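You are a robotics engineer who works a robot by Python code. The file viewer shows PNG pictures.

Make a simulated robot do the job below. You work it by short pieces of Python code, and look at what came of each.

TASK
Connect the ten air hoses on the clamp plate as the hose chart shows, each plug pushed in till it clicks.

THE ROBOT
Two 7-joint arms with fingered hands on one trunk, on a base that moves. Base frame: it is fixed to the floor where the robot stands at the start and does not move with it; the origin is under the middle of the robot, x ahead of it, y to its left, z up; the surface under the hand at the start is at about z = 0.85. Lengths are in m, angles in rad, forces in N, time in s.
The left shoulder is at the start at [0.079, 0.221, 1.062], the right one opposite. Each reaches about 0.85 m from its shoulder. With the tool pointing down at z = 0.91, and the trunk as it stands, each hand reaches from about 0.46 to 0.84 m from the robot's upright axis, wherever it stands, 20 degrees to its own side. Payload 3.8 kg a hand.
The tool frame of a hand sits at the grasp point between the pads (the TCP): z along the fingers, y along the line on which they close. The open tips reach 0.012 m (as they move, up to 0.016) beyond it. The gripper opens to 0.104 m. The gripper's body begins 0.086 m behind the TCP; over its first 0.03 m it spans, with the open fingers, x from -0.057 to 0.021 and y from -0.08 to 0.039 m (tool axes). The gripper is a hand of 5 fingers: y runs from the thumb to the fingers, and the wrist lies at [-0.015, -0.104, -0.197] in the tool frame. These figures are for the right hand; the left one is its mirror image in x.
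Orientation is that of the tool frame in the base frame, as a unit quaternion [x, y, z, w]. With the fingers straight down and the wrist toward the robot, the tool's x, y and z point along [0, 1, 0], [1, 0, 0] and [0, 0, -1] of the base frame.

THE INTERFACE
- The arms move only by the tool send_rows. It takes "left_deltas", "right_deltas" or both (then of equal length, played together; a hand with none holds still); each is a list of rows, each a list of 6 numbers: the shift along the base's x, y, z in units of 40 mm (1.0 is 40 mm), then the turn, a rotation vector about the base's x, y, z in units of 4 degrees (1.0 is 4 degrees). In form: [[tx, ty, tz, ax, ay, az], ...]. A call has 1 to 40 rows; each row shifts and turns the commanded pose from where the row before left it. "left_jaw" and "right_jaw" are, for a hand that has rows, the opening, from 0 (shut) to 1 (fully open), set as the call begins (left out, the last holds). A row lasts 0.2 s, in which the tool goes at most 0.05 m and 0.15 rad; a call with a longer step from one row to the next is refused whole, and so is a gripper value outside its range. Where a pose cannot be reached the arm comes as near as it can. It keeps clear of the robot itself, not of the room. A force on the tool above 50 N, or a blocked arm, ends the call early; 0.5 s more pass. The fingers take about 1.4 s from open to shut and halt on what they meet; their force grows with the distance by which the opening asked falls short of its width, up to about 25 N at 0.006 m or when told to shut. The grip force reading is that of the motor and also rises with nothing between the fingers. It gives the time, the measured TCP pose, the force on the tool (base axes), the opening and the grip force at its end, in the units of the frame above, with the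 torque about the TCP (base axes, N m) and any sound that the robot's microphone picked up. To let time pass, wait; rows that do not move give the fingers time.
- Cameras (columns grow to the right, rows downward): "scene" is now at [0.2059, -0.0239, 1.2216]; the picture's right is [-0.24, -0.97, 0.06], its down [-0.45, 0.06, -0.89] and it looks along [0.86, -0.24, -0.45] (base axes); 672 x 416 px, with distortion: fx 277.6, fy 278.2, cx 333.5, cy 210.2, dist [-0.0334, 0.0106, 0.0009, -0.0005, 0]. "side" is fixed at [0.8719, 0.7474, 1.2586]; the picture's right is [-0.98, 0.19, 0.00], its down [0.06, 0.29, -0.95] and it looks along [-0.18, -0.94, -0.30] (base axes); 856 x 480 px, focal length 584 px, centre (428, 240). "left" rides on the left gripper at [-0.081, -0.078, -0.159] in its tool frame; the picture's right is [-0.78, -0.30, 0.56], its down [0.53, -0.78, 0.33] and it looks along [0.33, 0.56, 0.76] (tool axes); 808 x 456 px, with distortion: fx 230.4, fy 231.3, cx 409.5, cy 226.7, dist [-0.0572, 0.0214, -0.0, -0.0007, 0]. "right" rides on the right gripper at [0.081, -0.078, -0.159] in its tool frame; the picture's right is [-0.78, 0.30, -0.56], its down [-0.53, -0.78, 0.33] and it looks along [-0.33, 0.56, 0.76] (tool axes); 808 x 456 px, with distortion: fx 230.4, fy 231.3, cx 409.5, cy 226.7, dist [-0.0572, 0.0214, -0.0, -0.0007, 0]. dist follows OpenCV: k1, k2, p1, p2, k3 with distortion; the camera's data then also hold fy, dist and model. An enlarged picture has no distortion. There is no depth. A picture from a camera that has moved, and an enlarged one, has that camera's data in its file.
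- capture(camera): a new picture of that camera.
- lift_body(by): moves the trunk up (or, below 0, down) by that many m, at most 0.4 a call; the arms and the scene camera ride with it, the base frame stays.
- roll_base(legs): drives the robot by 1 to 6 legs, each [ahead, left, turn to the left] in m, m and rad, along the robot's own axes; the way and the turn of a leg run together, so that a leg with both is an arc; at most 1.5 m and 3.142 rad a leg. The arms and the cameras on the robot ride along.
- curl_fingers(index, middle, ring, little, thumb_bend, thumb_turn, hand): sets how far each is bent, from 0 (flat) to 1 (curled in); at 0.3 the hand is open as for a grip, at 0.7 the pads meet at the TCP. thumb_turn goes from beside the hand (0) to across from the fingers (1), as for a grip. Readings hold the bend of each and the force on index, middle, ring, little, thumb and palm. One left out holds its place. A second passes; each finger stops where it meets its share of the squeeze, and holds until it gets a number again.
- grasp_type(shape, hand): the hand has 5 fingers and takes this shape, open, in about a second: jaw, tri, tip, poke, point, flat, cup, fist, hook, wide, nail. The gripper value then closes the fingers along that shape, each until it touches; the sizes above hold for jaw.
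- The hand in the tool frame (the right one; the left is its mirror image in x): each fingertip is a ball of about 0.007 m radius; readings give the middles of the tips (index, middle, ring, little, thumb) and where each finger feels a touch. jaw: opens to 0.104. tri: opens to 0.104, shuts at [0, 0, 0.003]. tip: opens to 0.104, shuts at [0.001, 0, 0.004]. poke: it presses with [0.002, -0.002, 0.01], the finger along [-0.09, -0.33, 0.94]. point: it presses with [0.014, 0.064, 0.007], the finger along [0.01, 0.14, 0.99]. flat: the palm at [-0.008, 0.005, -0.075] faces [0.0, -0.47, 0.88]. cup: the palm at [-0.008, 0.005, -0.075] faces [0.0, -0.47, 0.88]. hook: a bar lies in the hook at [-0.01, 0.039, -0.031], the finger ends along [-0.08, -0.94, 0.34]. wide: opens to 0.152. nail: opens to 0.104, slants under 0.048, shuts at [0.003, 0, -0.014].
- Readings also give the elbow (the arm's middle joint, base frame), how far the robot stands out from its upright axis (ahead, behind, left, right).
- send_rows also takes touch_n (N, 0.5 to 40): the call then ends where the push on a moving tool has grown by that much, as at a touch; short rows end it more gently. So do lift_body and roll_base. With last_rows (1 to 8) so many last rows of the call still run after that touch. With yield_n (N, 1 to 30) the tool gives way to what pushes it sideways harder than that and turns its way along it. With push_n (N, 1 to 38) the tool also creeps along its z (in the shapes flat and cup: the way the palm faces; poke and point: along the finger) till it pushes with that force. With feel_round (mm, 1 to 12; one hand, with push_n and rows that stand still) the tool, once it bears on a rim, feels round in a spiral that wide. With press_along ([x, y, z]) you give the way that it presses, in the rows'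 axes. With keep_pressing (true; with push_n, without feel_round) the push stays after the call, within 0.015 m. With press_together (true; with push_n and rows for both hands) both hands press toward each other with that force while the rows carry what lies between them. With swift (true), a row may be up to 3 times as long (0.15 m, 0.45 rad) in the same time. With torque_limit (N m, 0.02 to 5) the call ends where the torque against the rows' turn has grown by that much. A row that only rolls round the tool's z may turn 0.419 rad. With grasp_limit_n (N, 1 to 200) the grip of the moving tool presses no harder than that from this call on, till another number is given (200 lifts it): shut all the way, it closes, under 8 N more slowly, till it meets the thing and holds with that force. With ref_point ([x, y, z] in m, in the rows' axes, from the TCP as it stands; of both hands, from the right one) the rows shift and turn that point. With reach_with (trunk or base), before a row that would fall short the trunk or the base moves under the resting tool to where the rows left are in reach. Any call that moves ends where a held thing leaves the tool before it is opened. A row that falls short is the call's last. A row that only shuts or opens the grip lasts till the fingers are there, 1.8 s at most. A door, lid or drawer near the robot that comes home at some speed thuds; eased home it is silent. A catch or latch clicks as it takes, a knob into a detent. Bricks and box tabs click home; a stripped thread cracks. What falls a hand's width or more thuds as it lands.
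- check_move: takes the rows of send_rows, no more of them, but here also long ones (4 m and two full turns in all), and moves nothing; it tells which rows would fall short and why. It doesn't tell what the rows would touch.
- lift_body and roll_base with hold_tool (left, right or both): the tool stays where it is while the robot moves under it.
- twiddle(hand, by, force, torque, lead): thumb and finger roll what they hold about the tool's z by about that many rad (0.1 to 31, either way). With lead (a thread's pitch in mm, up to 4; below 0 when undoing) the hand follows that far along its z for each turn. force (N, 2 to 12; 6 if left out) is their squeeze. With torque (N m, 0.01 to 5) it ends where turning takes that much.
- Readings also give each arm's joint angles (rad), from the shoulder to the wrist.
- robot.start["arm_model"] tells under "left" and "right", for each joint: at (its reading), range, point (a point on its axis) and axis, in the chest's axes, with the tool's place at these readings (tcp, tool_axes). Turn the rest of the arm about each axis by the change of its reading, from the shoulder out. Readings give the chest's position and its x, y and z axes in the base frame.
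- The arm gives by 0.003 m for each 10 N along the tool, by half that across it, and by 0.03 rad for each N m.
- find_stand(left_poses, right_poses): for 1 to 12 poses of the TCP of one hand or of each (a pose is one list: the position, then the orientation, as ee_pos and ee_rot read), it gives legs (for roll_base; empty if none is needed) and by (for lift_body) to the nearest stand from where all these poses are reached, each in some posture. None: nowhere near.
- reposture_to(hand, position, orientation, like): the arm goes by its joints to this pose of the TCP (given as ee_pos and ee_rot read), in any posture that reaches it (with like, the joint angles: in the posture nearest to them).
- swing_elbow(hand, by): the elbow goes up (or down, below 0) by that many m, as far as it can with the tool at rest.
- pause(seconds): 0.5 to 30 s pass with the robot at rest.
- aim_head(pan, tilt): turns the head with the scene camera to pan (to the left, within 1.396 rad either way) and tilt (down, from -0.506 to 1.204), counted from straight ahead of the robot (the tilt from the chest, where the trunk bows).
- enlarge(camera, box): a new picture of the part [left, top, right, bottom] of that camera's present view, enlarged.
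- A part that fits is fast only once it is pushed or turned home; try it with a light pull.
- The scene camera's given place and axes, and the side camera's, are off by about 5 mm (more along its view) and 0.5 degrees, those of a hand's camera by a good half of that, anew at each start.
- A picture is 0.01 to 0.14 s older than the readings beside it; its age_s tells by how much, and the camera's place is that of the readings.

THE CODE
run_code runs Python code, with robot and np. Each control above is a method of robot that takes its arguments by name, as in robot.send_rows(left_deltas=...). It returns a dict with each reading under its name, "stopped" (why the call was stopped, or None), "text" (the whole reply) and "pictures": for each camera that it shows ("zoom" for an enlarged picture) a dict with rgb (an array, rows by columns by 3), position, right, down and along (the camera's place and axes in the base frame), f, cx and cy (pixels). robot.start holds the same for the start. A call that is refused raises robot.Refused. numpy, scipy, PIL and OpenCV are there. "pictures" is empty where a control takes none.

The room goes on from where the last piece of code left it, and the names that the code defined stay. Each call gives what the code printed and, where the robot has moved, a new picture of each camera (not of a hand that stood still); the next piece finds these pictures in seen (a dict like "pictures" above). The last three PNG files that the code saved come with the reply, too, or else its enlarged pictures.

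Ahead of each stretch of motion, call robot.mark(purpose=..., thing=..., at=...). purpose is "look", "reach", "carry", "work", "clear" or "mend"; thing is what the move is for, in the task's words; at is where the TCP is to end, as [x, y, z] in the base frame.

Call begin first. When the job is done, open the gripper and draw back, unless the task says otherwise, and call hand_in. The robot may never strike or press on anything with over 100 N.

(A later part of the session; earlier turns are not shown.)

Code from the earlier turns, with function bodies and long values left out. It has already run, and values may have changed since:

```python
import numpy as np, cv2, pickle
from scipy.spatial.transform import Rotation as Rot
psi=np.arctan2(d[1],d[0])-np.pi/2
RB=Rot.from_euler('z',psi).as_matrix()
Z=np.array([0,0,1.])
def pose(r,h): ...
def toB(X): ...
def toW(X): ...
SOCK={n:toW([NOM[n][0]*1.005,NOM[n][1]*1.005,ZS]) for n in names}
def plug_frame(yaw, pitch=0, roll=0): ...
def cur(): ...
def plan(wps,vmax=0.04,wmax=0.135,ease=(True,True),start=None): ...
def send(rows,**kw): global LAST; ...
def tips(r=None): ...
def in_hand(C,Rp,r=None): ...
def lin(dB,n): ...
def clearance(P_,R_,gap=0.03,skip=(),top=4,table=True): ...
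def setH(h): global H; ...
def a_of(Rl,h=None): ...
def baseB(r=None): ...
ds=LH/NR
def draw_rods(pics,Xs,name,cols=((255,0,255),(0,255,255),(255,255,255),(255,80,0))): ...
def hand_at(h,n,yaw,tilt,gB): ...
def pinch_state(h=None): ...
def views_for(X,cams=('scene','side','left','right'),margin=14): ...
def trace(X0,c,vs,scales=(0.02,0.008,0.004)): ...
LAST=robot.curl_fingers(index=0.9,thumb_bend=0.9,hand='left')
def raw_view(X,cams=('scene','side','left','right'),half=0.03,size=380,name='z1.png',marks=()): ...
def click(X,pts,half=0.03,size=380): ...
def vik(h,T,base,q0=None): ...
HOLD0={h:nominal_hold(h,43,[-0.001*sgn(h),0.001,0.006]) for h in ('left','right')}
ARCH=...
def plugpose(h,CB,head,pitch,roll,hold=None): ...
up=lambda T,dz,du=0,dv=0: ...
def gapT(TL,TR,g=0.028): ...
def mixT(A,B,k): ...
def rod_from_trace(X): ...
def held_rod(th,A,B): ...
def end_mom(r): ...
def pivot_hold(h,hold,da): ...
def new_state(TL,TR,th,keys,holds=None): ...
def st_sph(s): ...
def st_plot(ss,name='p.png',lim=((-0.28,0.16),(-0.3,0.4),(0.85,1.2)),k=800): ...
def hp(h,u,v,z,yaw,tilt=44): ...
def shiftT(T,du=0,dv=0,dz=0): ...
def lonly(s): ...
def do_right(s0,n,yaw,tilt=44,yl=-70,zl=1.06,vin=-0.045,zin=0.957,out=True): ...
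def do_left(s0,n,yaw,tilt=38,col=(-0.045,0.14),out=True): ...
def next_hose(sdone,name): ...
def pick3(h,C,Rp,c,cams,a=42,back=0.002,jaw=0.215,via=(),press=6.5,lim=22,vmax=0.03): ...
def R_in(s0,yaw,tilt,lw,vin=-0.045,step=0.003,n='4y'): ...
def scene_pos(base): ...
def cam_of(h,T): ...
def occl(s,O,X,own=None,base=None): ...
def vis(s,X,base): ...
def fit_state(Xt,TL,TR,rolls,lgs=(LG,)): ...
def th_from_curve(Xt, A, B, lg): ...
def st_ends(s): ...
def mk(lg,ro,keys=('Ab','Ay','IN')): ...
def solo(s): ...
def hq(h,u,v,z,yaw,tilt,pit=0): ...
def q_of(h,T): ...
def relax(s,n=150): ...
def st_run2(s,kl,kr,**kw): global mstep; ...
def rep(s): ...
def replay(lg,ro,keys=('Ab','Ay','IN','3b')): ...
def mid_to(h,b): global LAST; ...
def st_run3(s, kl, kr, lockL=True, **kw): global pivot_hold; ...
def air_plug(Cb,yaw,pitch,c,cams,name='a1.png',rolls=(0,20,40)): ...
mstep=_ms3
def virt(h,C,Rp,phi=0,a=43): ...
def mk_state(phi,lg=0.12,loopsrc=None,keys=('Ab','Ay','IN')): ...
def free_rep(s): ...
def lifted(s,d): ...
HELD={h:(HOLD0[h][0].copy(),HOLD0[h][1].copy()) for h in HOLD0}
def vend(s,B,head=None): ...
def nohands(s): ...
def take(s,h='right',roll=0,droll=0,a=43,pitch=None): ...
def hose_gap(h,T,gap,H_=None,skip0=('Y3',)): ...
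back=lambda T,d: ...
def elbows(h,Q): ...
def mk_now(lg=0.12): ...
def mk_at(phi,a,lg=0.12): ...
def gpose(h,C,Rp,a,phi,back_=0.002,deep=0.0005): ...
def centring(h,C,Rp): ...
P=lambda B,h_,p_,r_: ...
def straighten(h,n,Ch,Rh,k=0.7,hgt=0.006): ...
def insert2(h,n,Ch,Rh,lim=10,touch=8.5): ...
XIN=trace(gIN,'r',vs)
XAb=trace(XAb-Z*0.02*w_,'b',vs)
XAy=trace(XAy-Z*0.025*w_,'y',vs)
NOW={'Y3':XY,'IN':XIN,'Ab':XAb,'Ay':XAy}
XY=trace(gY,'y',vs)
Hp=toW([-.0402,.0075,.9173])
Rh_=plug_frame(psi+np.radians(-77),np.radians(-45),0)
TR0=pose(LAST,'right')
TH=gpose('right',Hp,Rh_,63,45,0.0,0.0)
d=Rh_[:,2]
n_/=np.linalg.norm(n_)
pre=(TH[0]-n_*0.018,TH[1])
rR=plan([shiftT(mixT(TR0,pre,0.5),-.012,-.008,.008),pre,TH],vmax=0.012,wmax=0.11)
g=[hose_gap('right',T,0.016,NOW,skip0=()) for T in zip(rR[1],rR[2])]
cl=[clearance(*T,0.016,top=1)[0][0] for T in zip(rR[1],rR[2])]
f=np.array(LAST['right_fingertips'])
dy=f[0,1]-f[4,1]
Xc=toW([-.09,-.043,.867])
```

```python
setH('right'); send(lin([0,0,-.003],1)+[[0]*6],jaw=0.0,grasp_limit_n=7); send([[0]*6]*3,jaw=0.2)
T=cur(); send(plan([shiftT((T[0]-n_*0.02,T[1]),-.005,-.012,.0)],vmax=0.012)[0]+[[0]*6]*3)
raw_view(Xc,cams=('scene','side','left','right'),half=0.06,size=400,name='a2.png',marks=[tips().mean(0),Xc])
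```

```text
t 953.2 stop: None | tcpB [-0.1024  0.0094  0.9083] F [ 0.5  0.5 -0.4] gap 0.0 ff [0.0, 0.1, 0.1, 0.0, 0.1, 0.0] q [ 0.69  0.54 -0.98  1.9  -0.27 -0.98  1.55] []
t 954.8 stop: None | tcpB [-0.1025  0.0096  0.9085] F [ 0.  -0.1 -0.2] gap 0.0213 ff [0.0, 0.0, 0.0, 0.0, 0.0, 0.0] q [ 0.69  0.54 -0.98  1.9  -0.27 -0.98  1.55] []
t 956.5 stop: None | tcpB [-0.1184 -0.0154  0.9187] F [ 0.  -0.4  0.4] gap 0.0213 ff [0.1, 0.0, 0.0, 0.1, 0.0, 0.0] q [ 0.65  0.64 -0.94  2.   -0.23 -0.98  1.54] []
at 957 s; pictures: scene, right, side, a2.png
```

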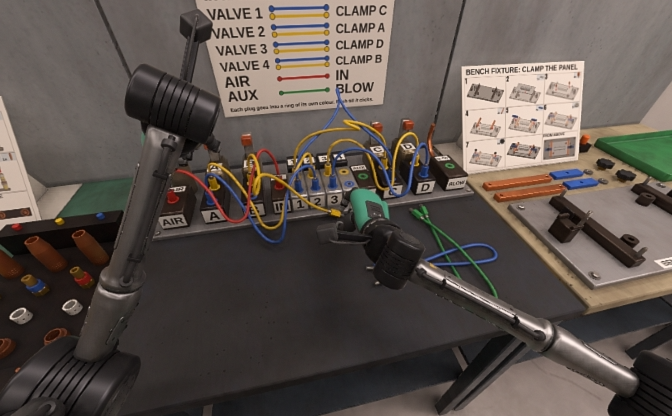

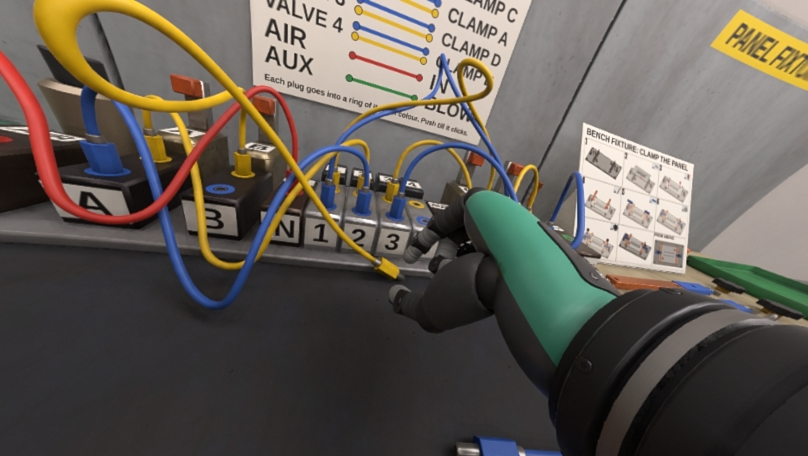

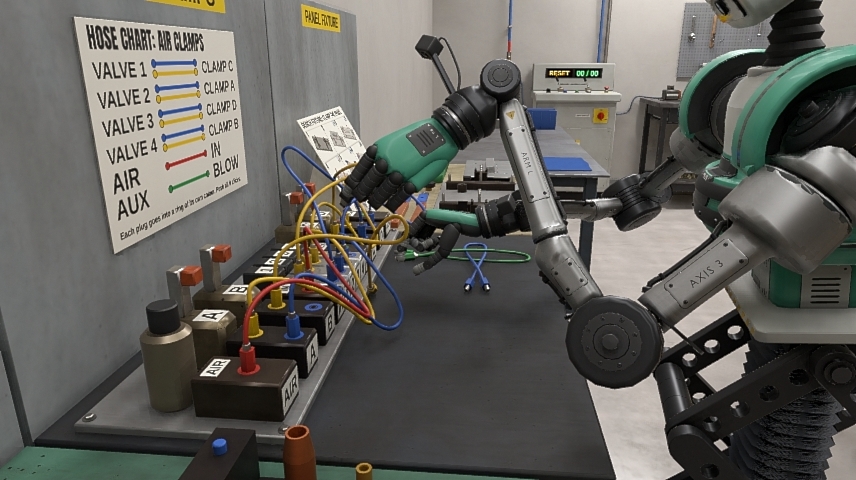

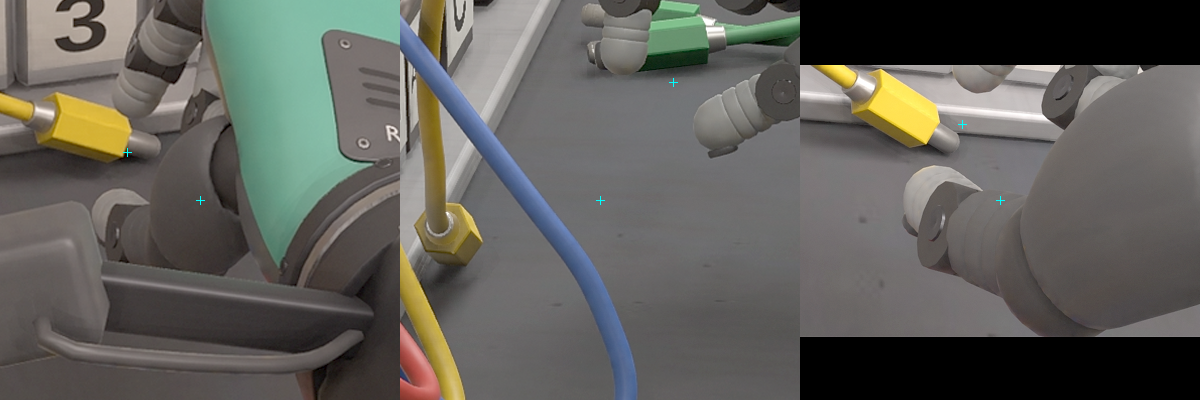

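```python
X0_=toW([-.09,-.043,.867]); P,e=click(X0_,{'scene':(85,127),'side':(449,235),'right':(897,107)},half=0.06,size=400); print(toB(P),e)
CRp,RRp=air_plug(toB(P),-90,-30,'y',('scene','side','right'),rolls=(0,20,40),name='a2.png')
B_=toB(CRp-RRp[:,2]*0.013); k_=np.clip((np.arange(45)-15)/29,0,1)[:,None]
gY=XY+k_*(toW(B_)-XY[-1]); vs=views_for(gY,cams=('scene','side','left','right')); XY=trace(gY,'y',vs); NOW['Y3']=XY; draw_rods(vs,[XY],'a1.png'); print(toB(XY)[::4].round(3).tolist())
def flat_off(Rp,T): return round(min(np.degrees(np.arccos(min(1,abs((Rp@[np.sin(t),np.cos(t),0])@T[1][:,1])))) for t in np.radians([0,60,120])))
for phi in (-10,0,10,20,30,40,50,60):
    T=gpose('right',CRp,RRp,50,phi,0.003,0.0); setH('right'); print(phi,'off',flat_off(RRp,T),clearance(*T,0.021,top=3),hose_gap('right',T,0.021,{k:NOW[k] for k in ('3b','Ab','1y')}))
```

```text
[-0.0489 -0.0162  0.8653] [0.4, 0.4, 0.5]
   [-0.049  -0.0154  0.8655] yaw -87.0 pitch -30.9 roll 6.6 [70, 43, 70] [-0.   0.   0.2 -0.3 -0.2  0.1] 0.43
   [-0.049  -0.0154  0.8655] yaw -87.0 pitch -30.8 roll 6.6 [70, 43, 70] [-0.   0.   0.2 -0.3 -0.2  0.1] 0.43
   [-0.049  -0.0154  0.8655] yaw -87.0 pitch -30.9 roll 66.6 [70, 43, 70] [-0.   0.   0.2 -0.3 -0.2  0.1] 0.43
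[[0.055, 0.172, 0.937], [0.049, 0.167, 0.981], [0.017, 0.154, 1.009], [-0.028, 0.144, 1.01], [-0.074, 0.139, 1.004], [-0.119, 0.147, 1.004], [-0.128, 0.138, 1.038], [-0.091, 0.117, 1.019], [-0.071, 0.091, 0.982], [-0.062, 0.065, 0.94], [-0.056, 0.034, 0.902], [-0.05, -0.004, 0.872]]
-10 off 13 [(-0.0233, 'valves', 'mid2'), (-0.0133, 'plug2b', 'idxE'), (-0.0096, 'plug3b', 'ring2')] {'3b': (-8, 'Rring'), 'Ab': (-9, 'Ridx'), '1y': (22, 'Rwrist')}
0 off 23 [(-0.0185, 'valves', 'mid2'), (-0.0039, 'plug2b', 'idxE'), (-0.0038, 'plug3b', 'mid2')] {'3b': (5, 'Rmid'), 'Ab': (2, 'Ridx'), '1y': (49, 'Rwrist')}
10 off 27 [(-0.0127, 'valves', 'mid2'), (0.0009, 'plate', 'idxT'), (0.005, 'plug3b', 'mid2')] {'3b': (12, 'Rmid'), 'Ab': (13, 'Ridx'), '1y': (71, 'RpalmL')}
20 off 17 [(-0.0061, 'valves', 'idx2'), (0.0034, 'plate', 'idxT'), (0.0055, 'table', 'thT')] {'3b': (21, 'Rmid'), 'Ab': (23, 'Ridx'), '1y': (84, 'RpalmL')}
30 off 7 [(-0.0008, 'valves', 'idx1'), (0.003, 'table', 'thT'), (0.0058, 'plate', 'idxT')] {'3b': (30, 'Rmid'), 'Ab': (32, 'Ridx'), '1y': (94, 'RpalmI')}
40 off 3 [(0.0007, 'table', 'thT'), (0.0027, 'valves', 'idxT'), (0.008, 'plate', 'idxT')] {'3b': (36, 'Ridx'), 'Ab': (40, 'Ridx'), '1y': (103, 'Rmid')}
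50 off 13 [(-0.0013, 'table', 'thT'), (0.0048, 'valves', 'idxT'), (0.0066, 'table', 'th1')] {'3b': (41, 'Ridx'), 'Ab': (47, 'Ridx'), '1y': (112, 'Rmid')}
60 off 23 [(-0.003, 'table', 'thT'), (0.0026, 'table', 'th1'), (0.0072, 'valves', 'idxT')] {'3b': (48, 'Ridx'), 'Ab': (46, 'Rcam'), '1y': (121, 'Ridx')}
at 957 s; pictures: a2.png, a1.png
```

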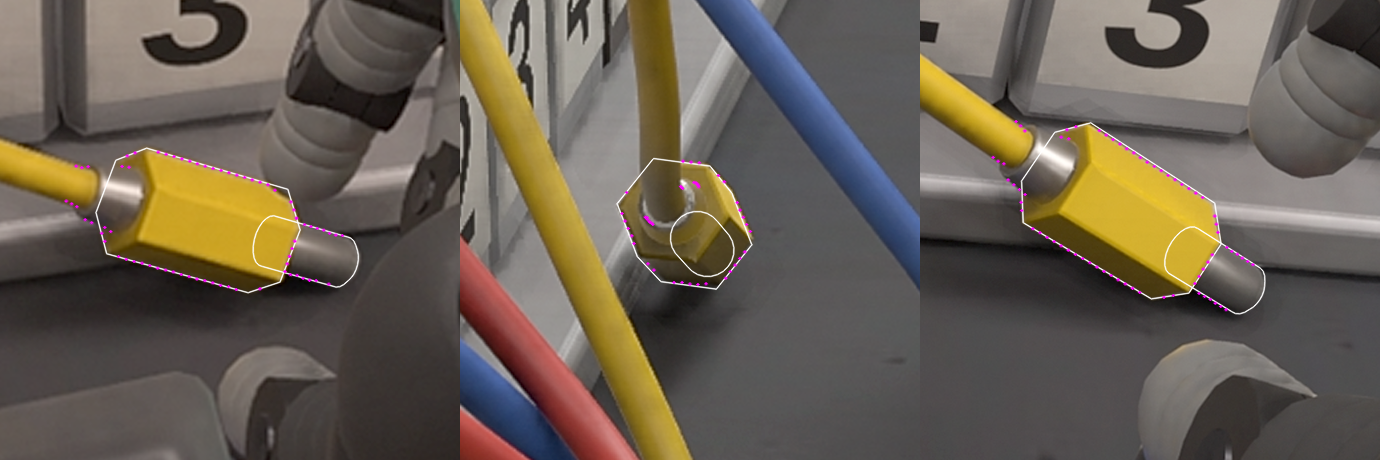

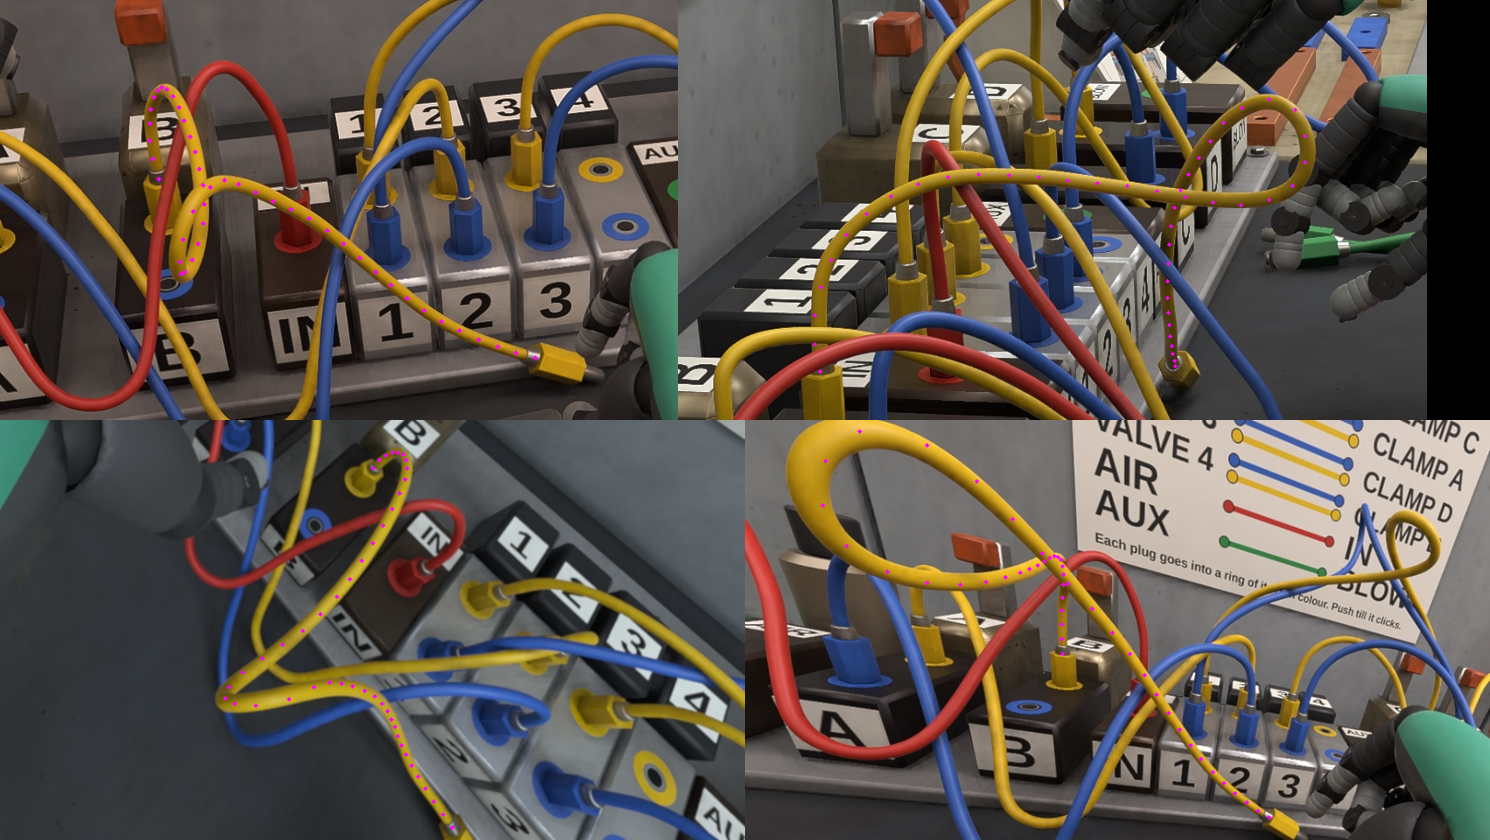

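```python
def fixed_hold(h,n,yaw):
    T=hand_at(h,n,yaw,43,[0,0,0.016]); return T,HOLD0[h]
def mk_right(phi,a,lg=0.125,rl=0):
    T=gpose('right',CRp,RRp,a,phi,0.003,0.0); hr=(T[1].T@(CRp-T[0]),pivot_hold('right',HOLD0['right'],a-43)[1])
    s=new_state(pose(LAST,'left'),T,None,[],{'left':HOLD0['left'],'right':hr}); s.fix['left']=fixed_hold('left','By',-83); s.on['left']=False
    for k,X in (('Ab',XAb),('Ay',XAy),('IN',XIN),('3b',NOW['3b']),('3y',NOW['3y']),('1y',ARCH['1y'])): s.rods[k]=rod_from_trace(X)
    s.roll=(0,0); th,tw=th_from_curve(XY,*st_ends(s),lg); print('twist needed',tw.round()); s.roll=(rl,-tw[1]); A2,B2=st_ends(s); th,tw=th_from_curve(XY,A2,B2,lg); print(tw.round())
    s.rods['new']=held_rod(th,A2,B2); s.rods['new']['w']=ds/lg**3
    for i in range(40): con,m=mstep(s.rods,st_sph(s),its=3,maxd=0.003)
    X=s.rods['new']['X']; print('rms %.3f'%np.sqrt(((X-XY)**2).sum(1).mean()),toB(X[22]).round(3),toB(XY[22]).round(3),(end_mom(s.rods['new'])[1]@T[1]).round()); return s,hr
for rl in (-90,-50,-10):
    s,hr=mk_right(40,50,rl=rl)
```

```text
twist needed [ 81. 153.]
[-9. -0.]
rms 0.064 [-0.157  0.199  0.931] [-0.133  0.146  1.02 ] [ 4. -2.  2.]
twist needed [ 81. 153.]
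[31. -0.]
rms 0.068 [-0.148  0.199  0.918] [-0.133  0.146  1.02 ] [ 4. -2.  3.]
twist needed [ 81. 153.]
[71. -0.]
rms 0.067 [-0.14   0.199  0.915] [-0.133  0.146  1.02 ] [ 2. -2.  3.]
at 957 s; pictures: none, as the robot has not moved
```

```python
s,hr=mk_right(40,50,lg=0.13,rl=-55); P=lambda B,h_,p_,r_:plugpose('right',B,h_,p_,r_,hr); out_=[s]
for nm,k1,yw in (('a',[P([-.07,-.02,.895],-86,33,48),P([-.095,-.04,.94],-80,60,78),hp('right',-.08,-.05,.958,-70,46)],-64),):
    a_=st_run2(s,[],k1,my0=10); free_rep(a_)
    b=st_run2(a_,[],[hp('right',-.03,-.048,.953,yw,45),hp('right',.02,-.052,.953,yw,43),hp('right',.055,-.063,.953,yw,42)],my0=10); free_rep(b); out_+=[a_,b]; b.on['left']=True
    print(vis(b,SOCK['4y']+Z*0.008,baseB()))
st_plot(out_+[nohands(x) for x in out_],'a1.png')
```

```text
twist needed [ 81. 153.]
[26. -0.]
rms 0.058 [-0.154  0.193  0.938] [-0.133  0.146  1.02 ] [ 3. -2.  2.]
   R my [-2, 1, 2, 3, 3, 4, 4, 4, 4, 5, 5] end m [8, 5, 10] a 50
   n 65 max {}
   end {'1y-1y': 36} shift {'Ab': 0.0, 'Ay': 0.0, 'IN': 0.0, '3b': 0.0, '3y': 0.0, '1y': 0.0}
      U [-0.14   0.139  1.062] F at free end [  25.   35. -119.] top 1.080
   R my [4, 4, 3, 3, 2, 1, -3, -9, -13, -12, -10, -10] end m [10, -8, 8] a 37
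   n 40 max {'3b-Ridx': (607, 44), '3b-Rmid': (354, 40), '3b-new': (484, 30), 'IN-new': (48, 39), '3b-Rring': (131, 31), '3b-RpalmL': (103, 37), '3y-Ridx': (174, 47), '3b-1y': (133, 46), '3b-RpalmI': (54, 47)}
   end {'IN-new': 43, '1y-1y': 19, '3b-new': 181, '3b-1y': 80, '3y-Ridx': 174, '3b-Ridx': 161, '3b-RpalmI': 54} shift {'Ab': 0.0, 'Ay': 0.0, 'IN': 0.0, '3b': 0.16, '3y': 0.02, '1y': 0.02}
      U [-0.108  0.062  1.066] F at free end [-154.   24.  -76.] top 1.078
{'scene': ((9, ''), (9, '')), 'side': ((4, 'plug'), (7, 'IN')), 'left': ((6, 'Rth'), (0, '3b')), 'right': ((-11, 'Rth'), (1, 'new'))}
at 957 s; pictures: a1.png
```

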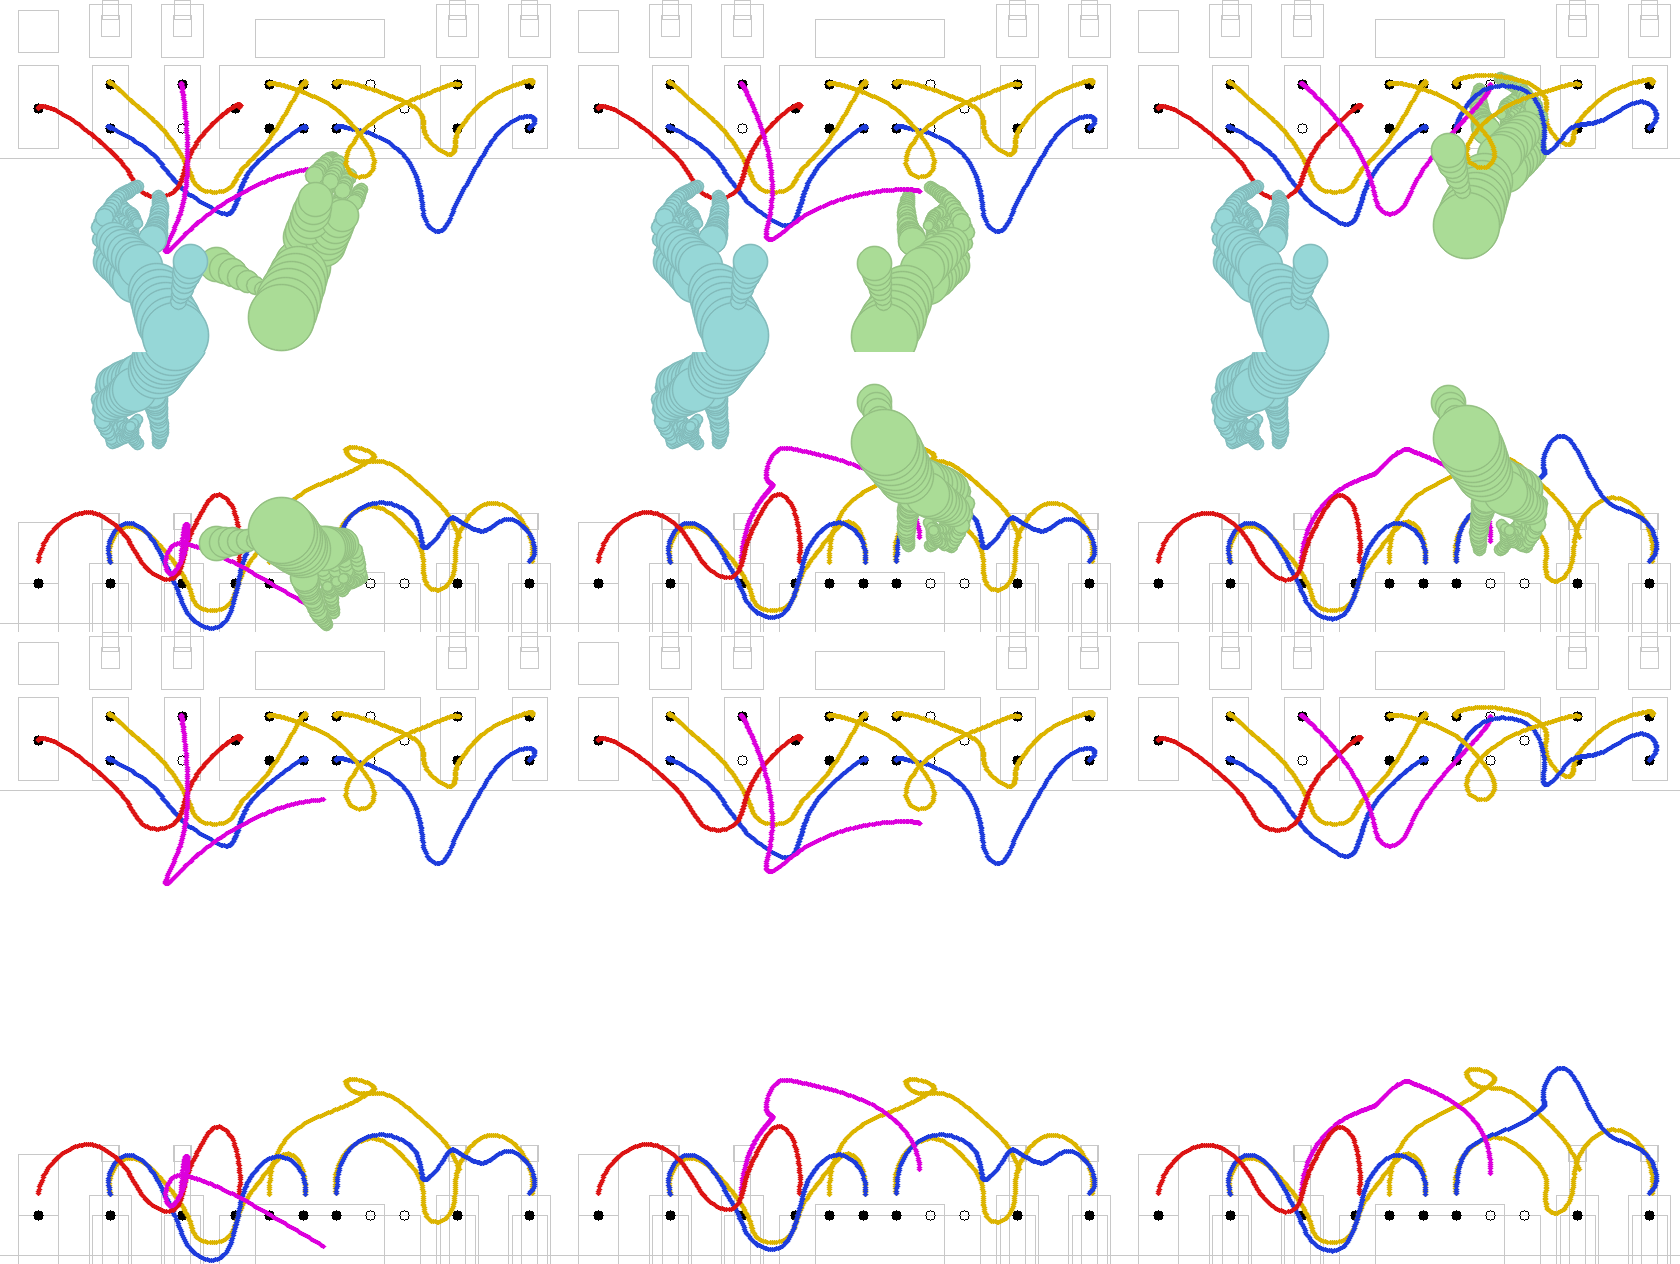

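```python
TG=up(gpose('right',CRp,RRp,50,39,0.0035,0.0003),0.0003); d=RRp[:,2]; n_=TG[1][:,2]-d*(TG[1][:,2]@d); n_/=np.linalg.norm(n_)
pre=(TG[0]-n_*0.02,TG[1]); setH('right'); TR0=cur()
rR=plan([shiftT(mixT(TR0,pre,0.6),0,0,.004),pre],vmax=0.014,wmax=0.1); print([clearance(*T,0.021,top=1)[0] for T in zip(rR[1],rR[2])],hose_gap('right',TG,0.021,NOW,skip0=()))
robot.mark(purpose='reach',thing='yellow hose plug for valve 4',at=[float(x) for x in TG[0]])
send(rR[0]+[[0]*6]*2); err=cur()[0]-pre[0]; print(err@RB)
C2,R2=air_plug(toB(CRp),-87,-31,'y',('side','right'),rolls=(7,)); centring('right',C2,R2)
```

```text
[(0.0486, 'table', 'thT'), (0.045, 'table', 'thT'), (0.0402, 'table', 'thT'), (0.0351, 'table', 'thT'), (0.0292, 'table', 'thT'), (0.0224, 'table', 'thT'), (0.0172, 'valves', 'idxT'), (0.0145, 'valves', 'idxT')] {'Y3': (10, 'Rth'), 'IN': (92, 'Rcam'), 'Ab': (39, 'Ridx'), 'Ay': (59, 'Ridx'), '3b': (35, 'Ridx'), '3y': (86, 'Ridx'), '1y': (102, 'RpalmI')}
t 958.6 stop: None | tcpB [-0.0633 -0.0214  0.8827] F [ 0.  -0.1 -0.6] gap 0.0213 ff [0.0, 0.0, 0.0, 0.0, 0.0, 0.1] q [ 0.86  0.31 -1.1   1.6  -0.38 -1.33  1.3 ] []
[-0.0003 -0.0009 -0.001 ]
   [-0.0489 -0.0175  0.8648] yaw -87.3 pitch -30.6 roll 3.3 [41, 54] [-0.1 -0.2 -0.1  0.2] 0.47
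  plug centre from the tips (mm): outward 19.0 along pin 4.4 across 1.2
at 959 s; pictures: scene, right, side, a1.png
```

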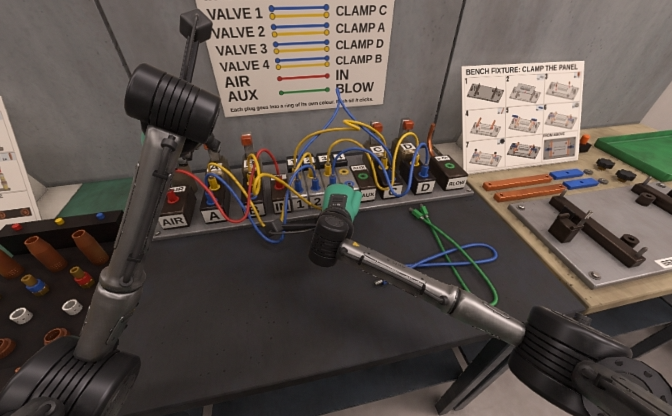

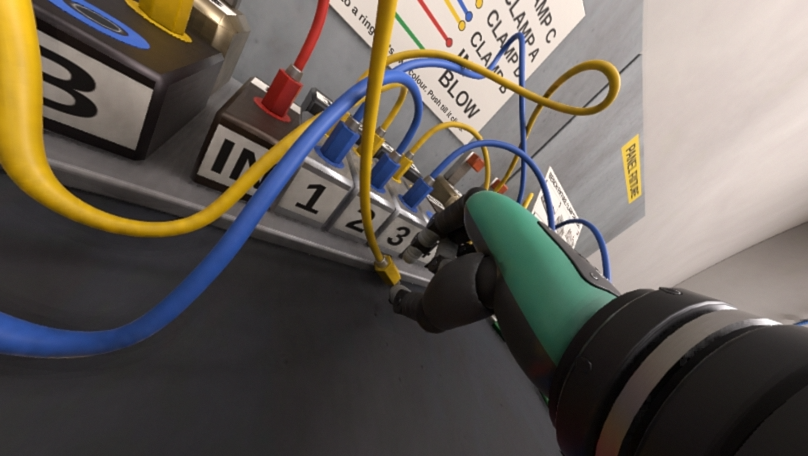

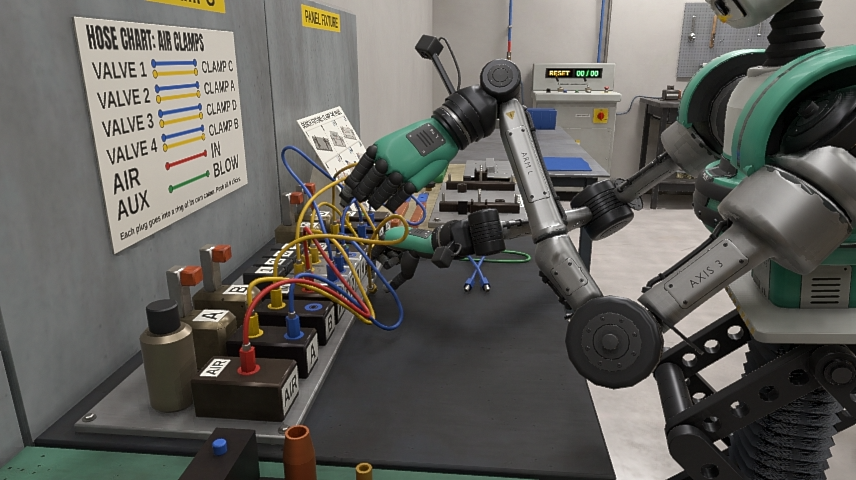

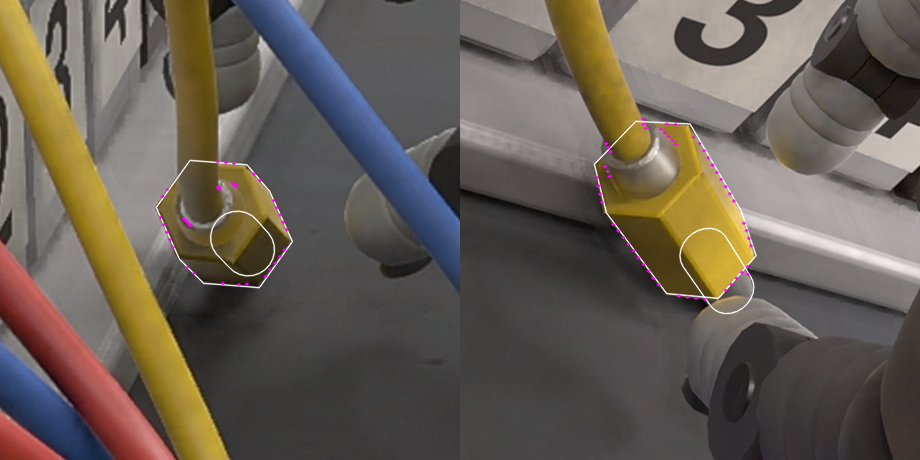

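```python
Cg=0.5*(C2+CRp); TG=up(gpose('right',Cg,RRp,50,38,0.0035,0.0005),0.0003); setH('right')
rows=plan([TG],vmax=0.005)[0]; send(rows+[[0]*6]*2,touch_n=3); print((cur()[0]-TG[0])@RB,toB(tips()))
C3,R3=air_plug(toB(Cg),-87,-31,'y',('side','right'),rolls=(7,)); centring('right',C3,R3)
raw_view(Cg,cams=('side','right'),half=0.03,size=520,name='a2.png',marks=list(tips())+[tips().mean(0)])
```

```text
t 961.0 stop: stopped in row 8 (right hand): the force on the tool changed by as much as was asked; the commanded pose now lies on the row's line, as far along as the tool got | tcpB [-0.0517 -0.0112  0.8716] F [-0.9 -0.2  2.6] gap 0.02 ff [0.0, 0.1, 0.0, 0.0, 2.5, 0.0] q [ 0.89  0.26 -1.12  1.5  -0.37 -1.3   1.32] []
[-0.001   0.0016  0.0017] [[-0.0358 -0.0164  0.8768]
 [-0.0636 -0.0078  0.8605]]
   [-0.0486 -0.0184  0.8649] yaw -87.4 pitch -30.7 roll 3.3 [39, 42] [ 0.1  0.3  0.2 -0.2] 0.56
  plug centre from the tips (mm): outward 0.5 along pin 7.3 across 0.6
at 961 s; pictures: scene, right, side, a1.png, a2.png
```

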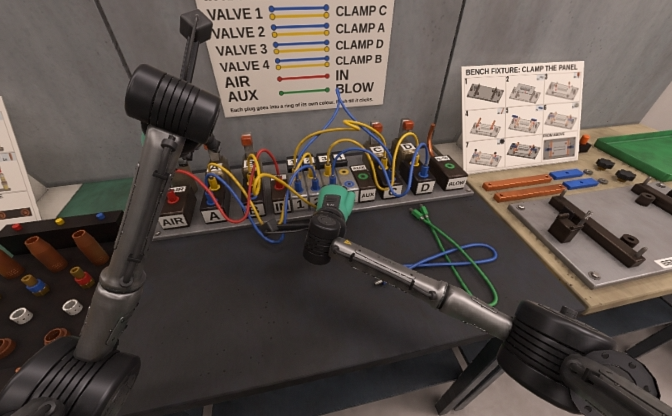

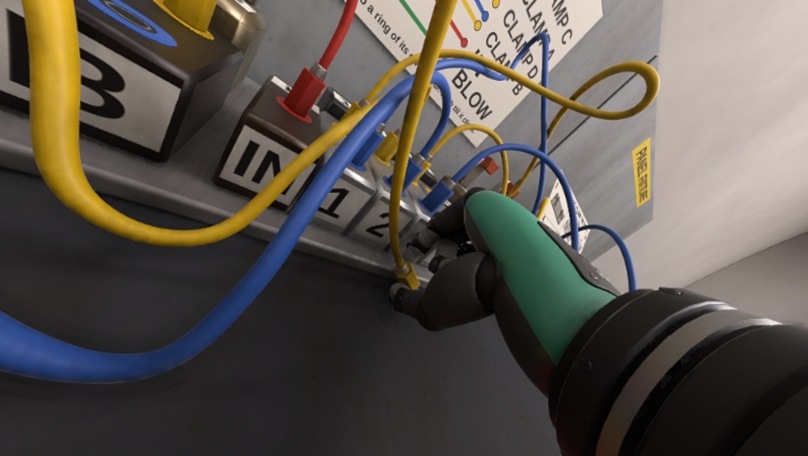

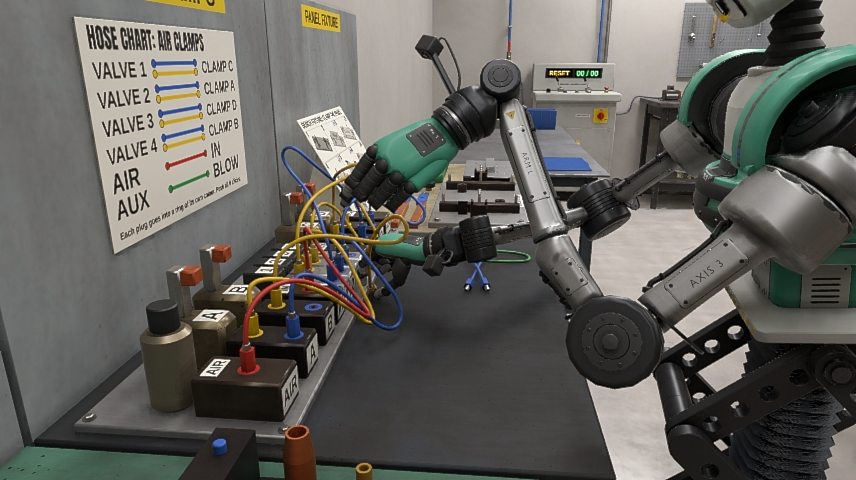

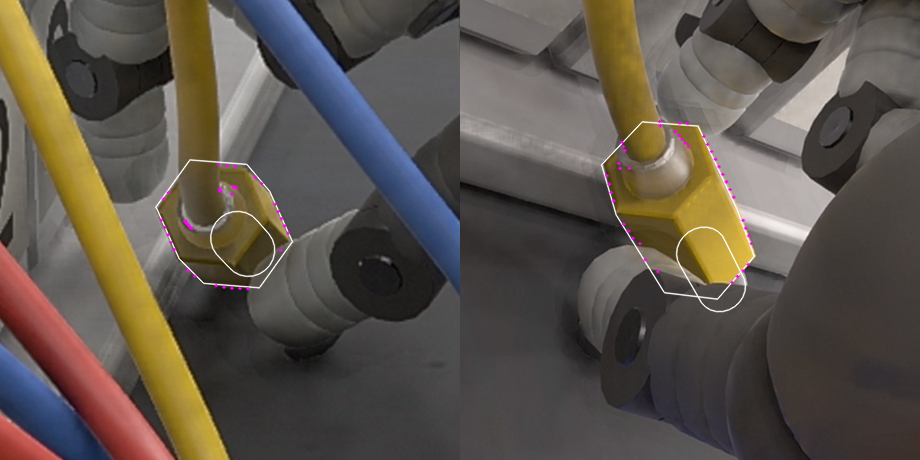

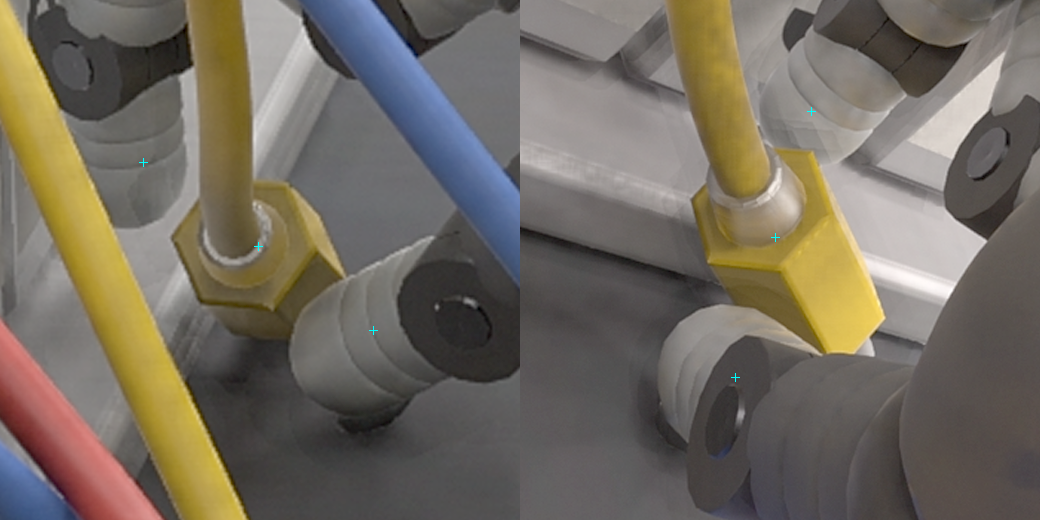

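```python
setH('right'); send(lin([.0008,-.0018,.0003],1)+[[0]*6]*6,jaw=0.0,grasp_limit_n=10); pinch_state(); print(LAST['right_touch'])
C4,R4=air_plug(toB(C3),-87,-31,'y',('side','right'),rolls=(7,)); centring('right',C4,R4)
HELD['right']=in_hand(C4,R4); print(HELD['right'][0].round(4),HELD['right'][1][:,2].round(3),a_of(HELD['right'][1],'right'))
raw_view(Cg,cams=('side','right'),half=0.03,size=520,name='a2.png',marks=list(tips())+[tips().mean(0)])
```

```text
t 962.9 stop: None | tcpB [-0.0504 -0.0119  0.8709] F [-0.3  0.1  0.2] gap 0.0114 ff [9.4, 0.0, 0.0, 0.0, 9.8, 0.1] q [ 0.89  0.26 -1.12  1.5  -0.37 -1.3   1.32] []
   right pinch: tips dx 0.0011 dy 0.0248 dz 0.0007 force 9.4 9.8
[[0.0003, 0.0077, 0.0027], None, None, None, [0.0003, -0.0081, 0.0033]]
   [-0.0486 -0.0192  0.8662] yaw -87.1 pitch -32.9 roll 3.8 [31, 33] [-0.   0.1  0.1 -0.1] 0.49
  plug centre from the tips (mm): outward -2.2 along pin 6.9 across 1.9
[-0.0061  0.0009  0.0065] [-0.747 -0.027  0.664] 48.353394021724476
at 963 s; pictures: scene, right, side, a1.png, a2.png
```

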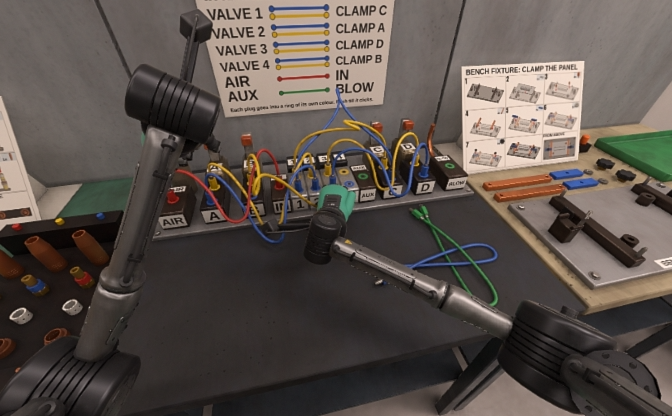

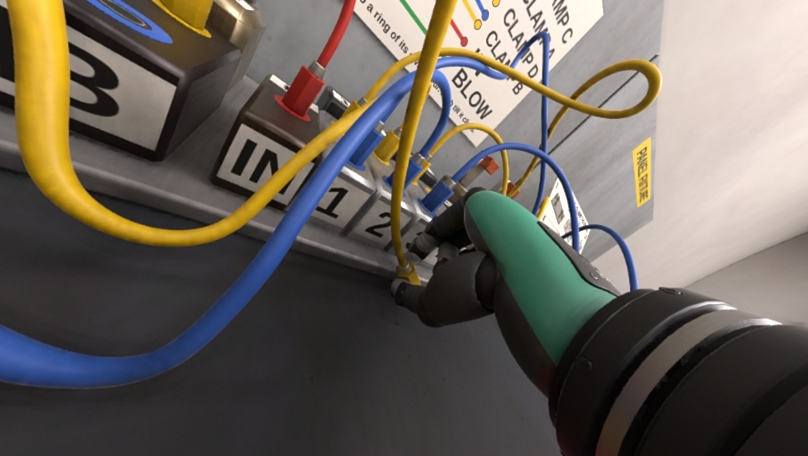

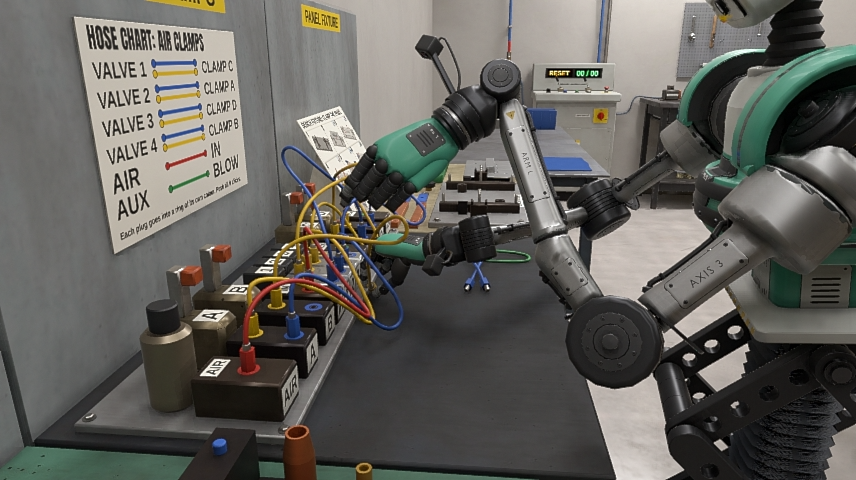

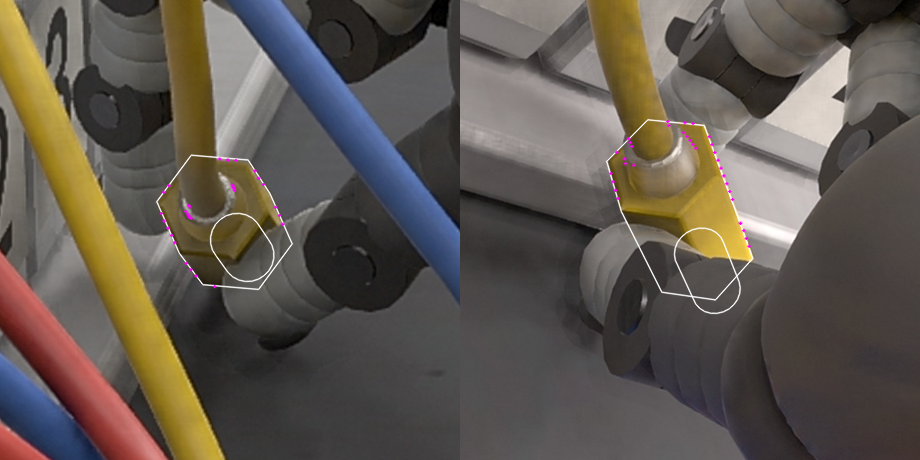

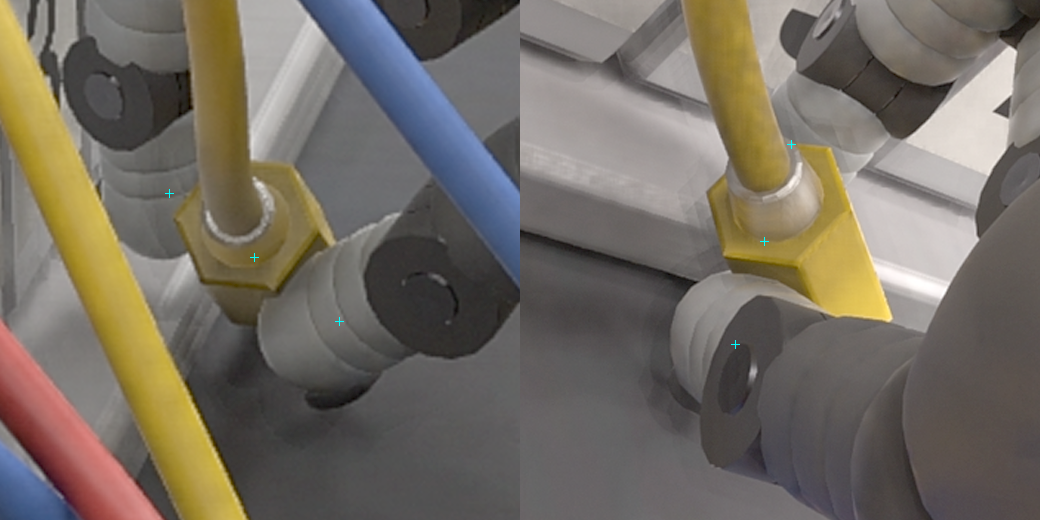

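```python
setH('right'); P0=cur()[0]; send([[0]*6]*1+lin([-.0015,-.003,.0008],1)+[[0]*6]*2,jaw=0.185); print((cur()[0]-P0)@RB)
C3,R3=air_plug(toB(C4),-87,-31,'y',('side','right'),rolls=(7,)); o_,al_,ac_,n_=centring('right',C3,R3)
if abs(o_)<0.0017:
    send([[0]*6]*6,jaw=0.0,grasp_limit_n=10); pinch_state()
    C4,R4=air_plug(toB(C3),-87,-31,'y',('side','right'),rolls=(7,)); centring('right',C4,R4)
    HELD['right']=in_hand(C4,R4); print(HELD['right'][0].round(4),HELD['right'][1][:,2].round(3),a_of(HELD['right'][1],'right'))
raw_view(Cg,cams=('side','right'),half=0.03,size=520,name='a2.png',marks=list(tips())+[tips().mean(0)])
```

```text
t 965.0 stop: None | tcpB [-0.0514 -0.0157  0.8714] F [ 0.1 -0.1  0.1] gap 0.0171 ff [0.0, 0.1, 0.0, 0.1, 0.1, 0.1] q [ 0.88  0.28 -1.12  1.51 -0.37 -1.3   1.32] []
[-0.001  -0.0038  0.0005]
   [-0.0487 -0.0192  0.8661] yaw -85.7 pitch -32.8 roll 4.2 [35, 41] [ 0.3  0.8  0.5 -0.6] 0.6
  plug centre from the tips (mm): outward 1.0 along pin 3.0 across 0.8
t 966.9 stop: None | tcpB [-0.0518 -0.0149  0.872 ] F [-0.3  0.2 -0.1] gap 0.011 ff [9.4, 0.1, 0.0, 0.0, 9.6, 0.0] q [ 0.89  0.28 -1.12  1.51 -0.37 -1.3   1.32] []
   right pinch: tips dx 0.0015 dy 0.0229 dz 0.0026 force 9.4 9.6
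   [-0.0486 -0.0182  0.8677] yaw -86.6 pitch -35.1 roll 5.5 [34, 38] [ 0.2  0.1 -0.  -0.2] 0.5
  plug centre from the tips (mm): outward 0.2 along pin 3.6 across 2.3
[-0.0018  0.0012  0.0059] [-0.722 -0.044  0.69 ] 46.316750150930865
at 967 s; pictures: scene, side, a1.png, a2.png
```

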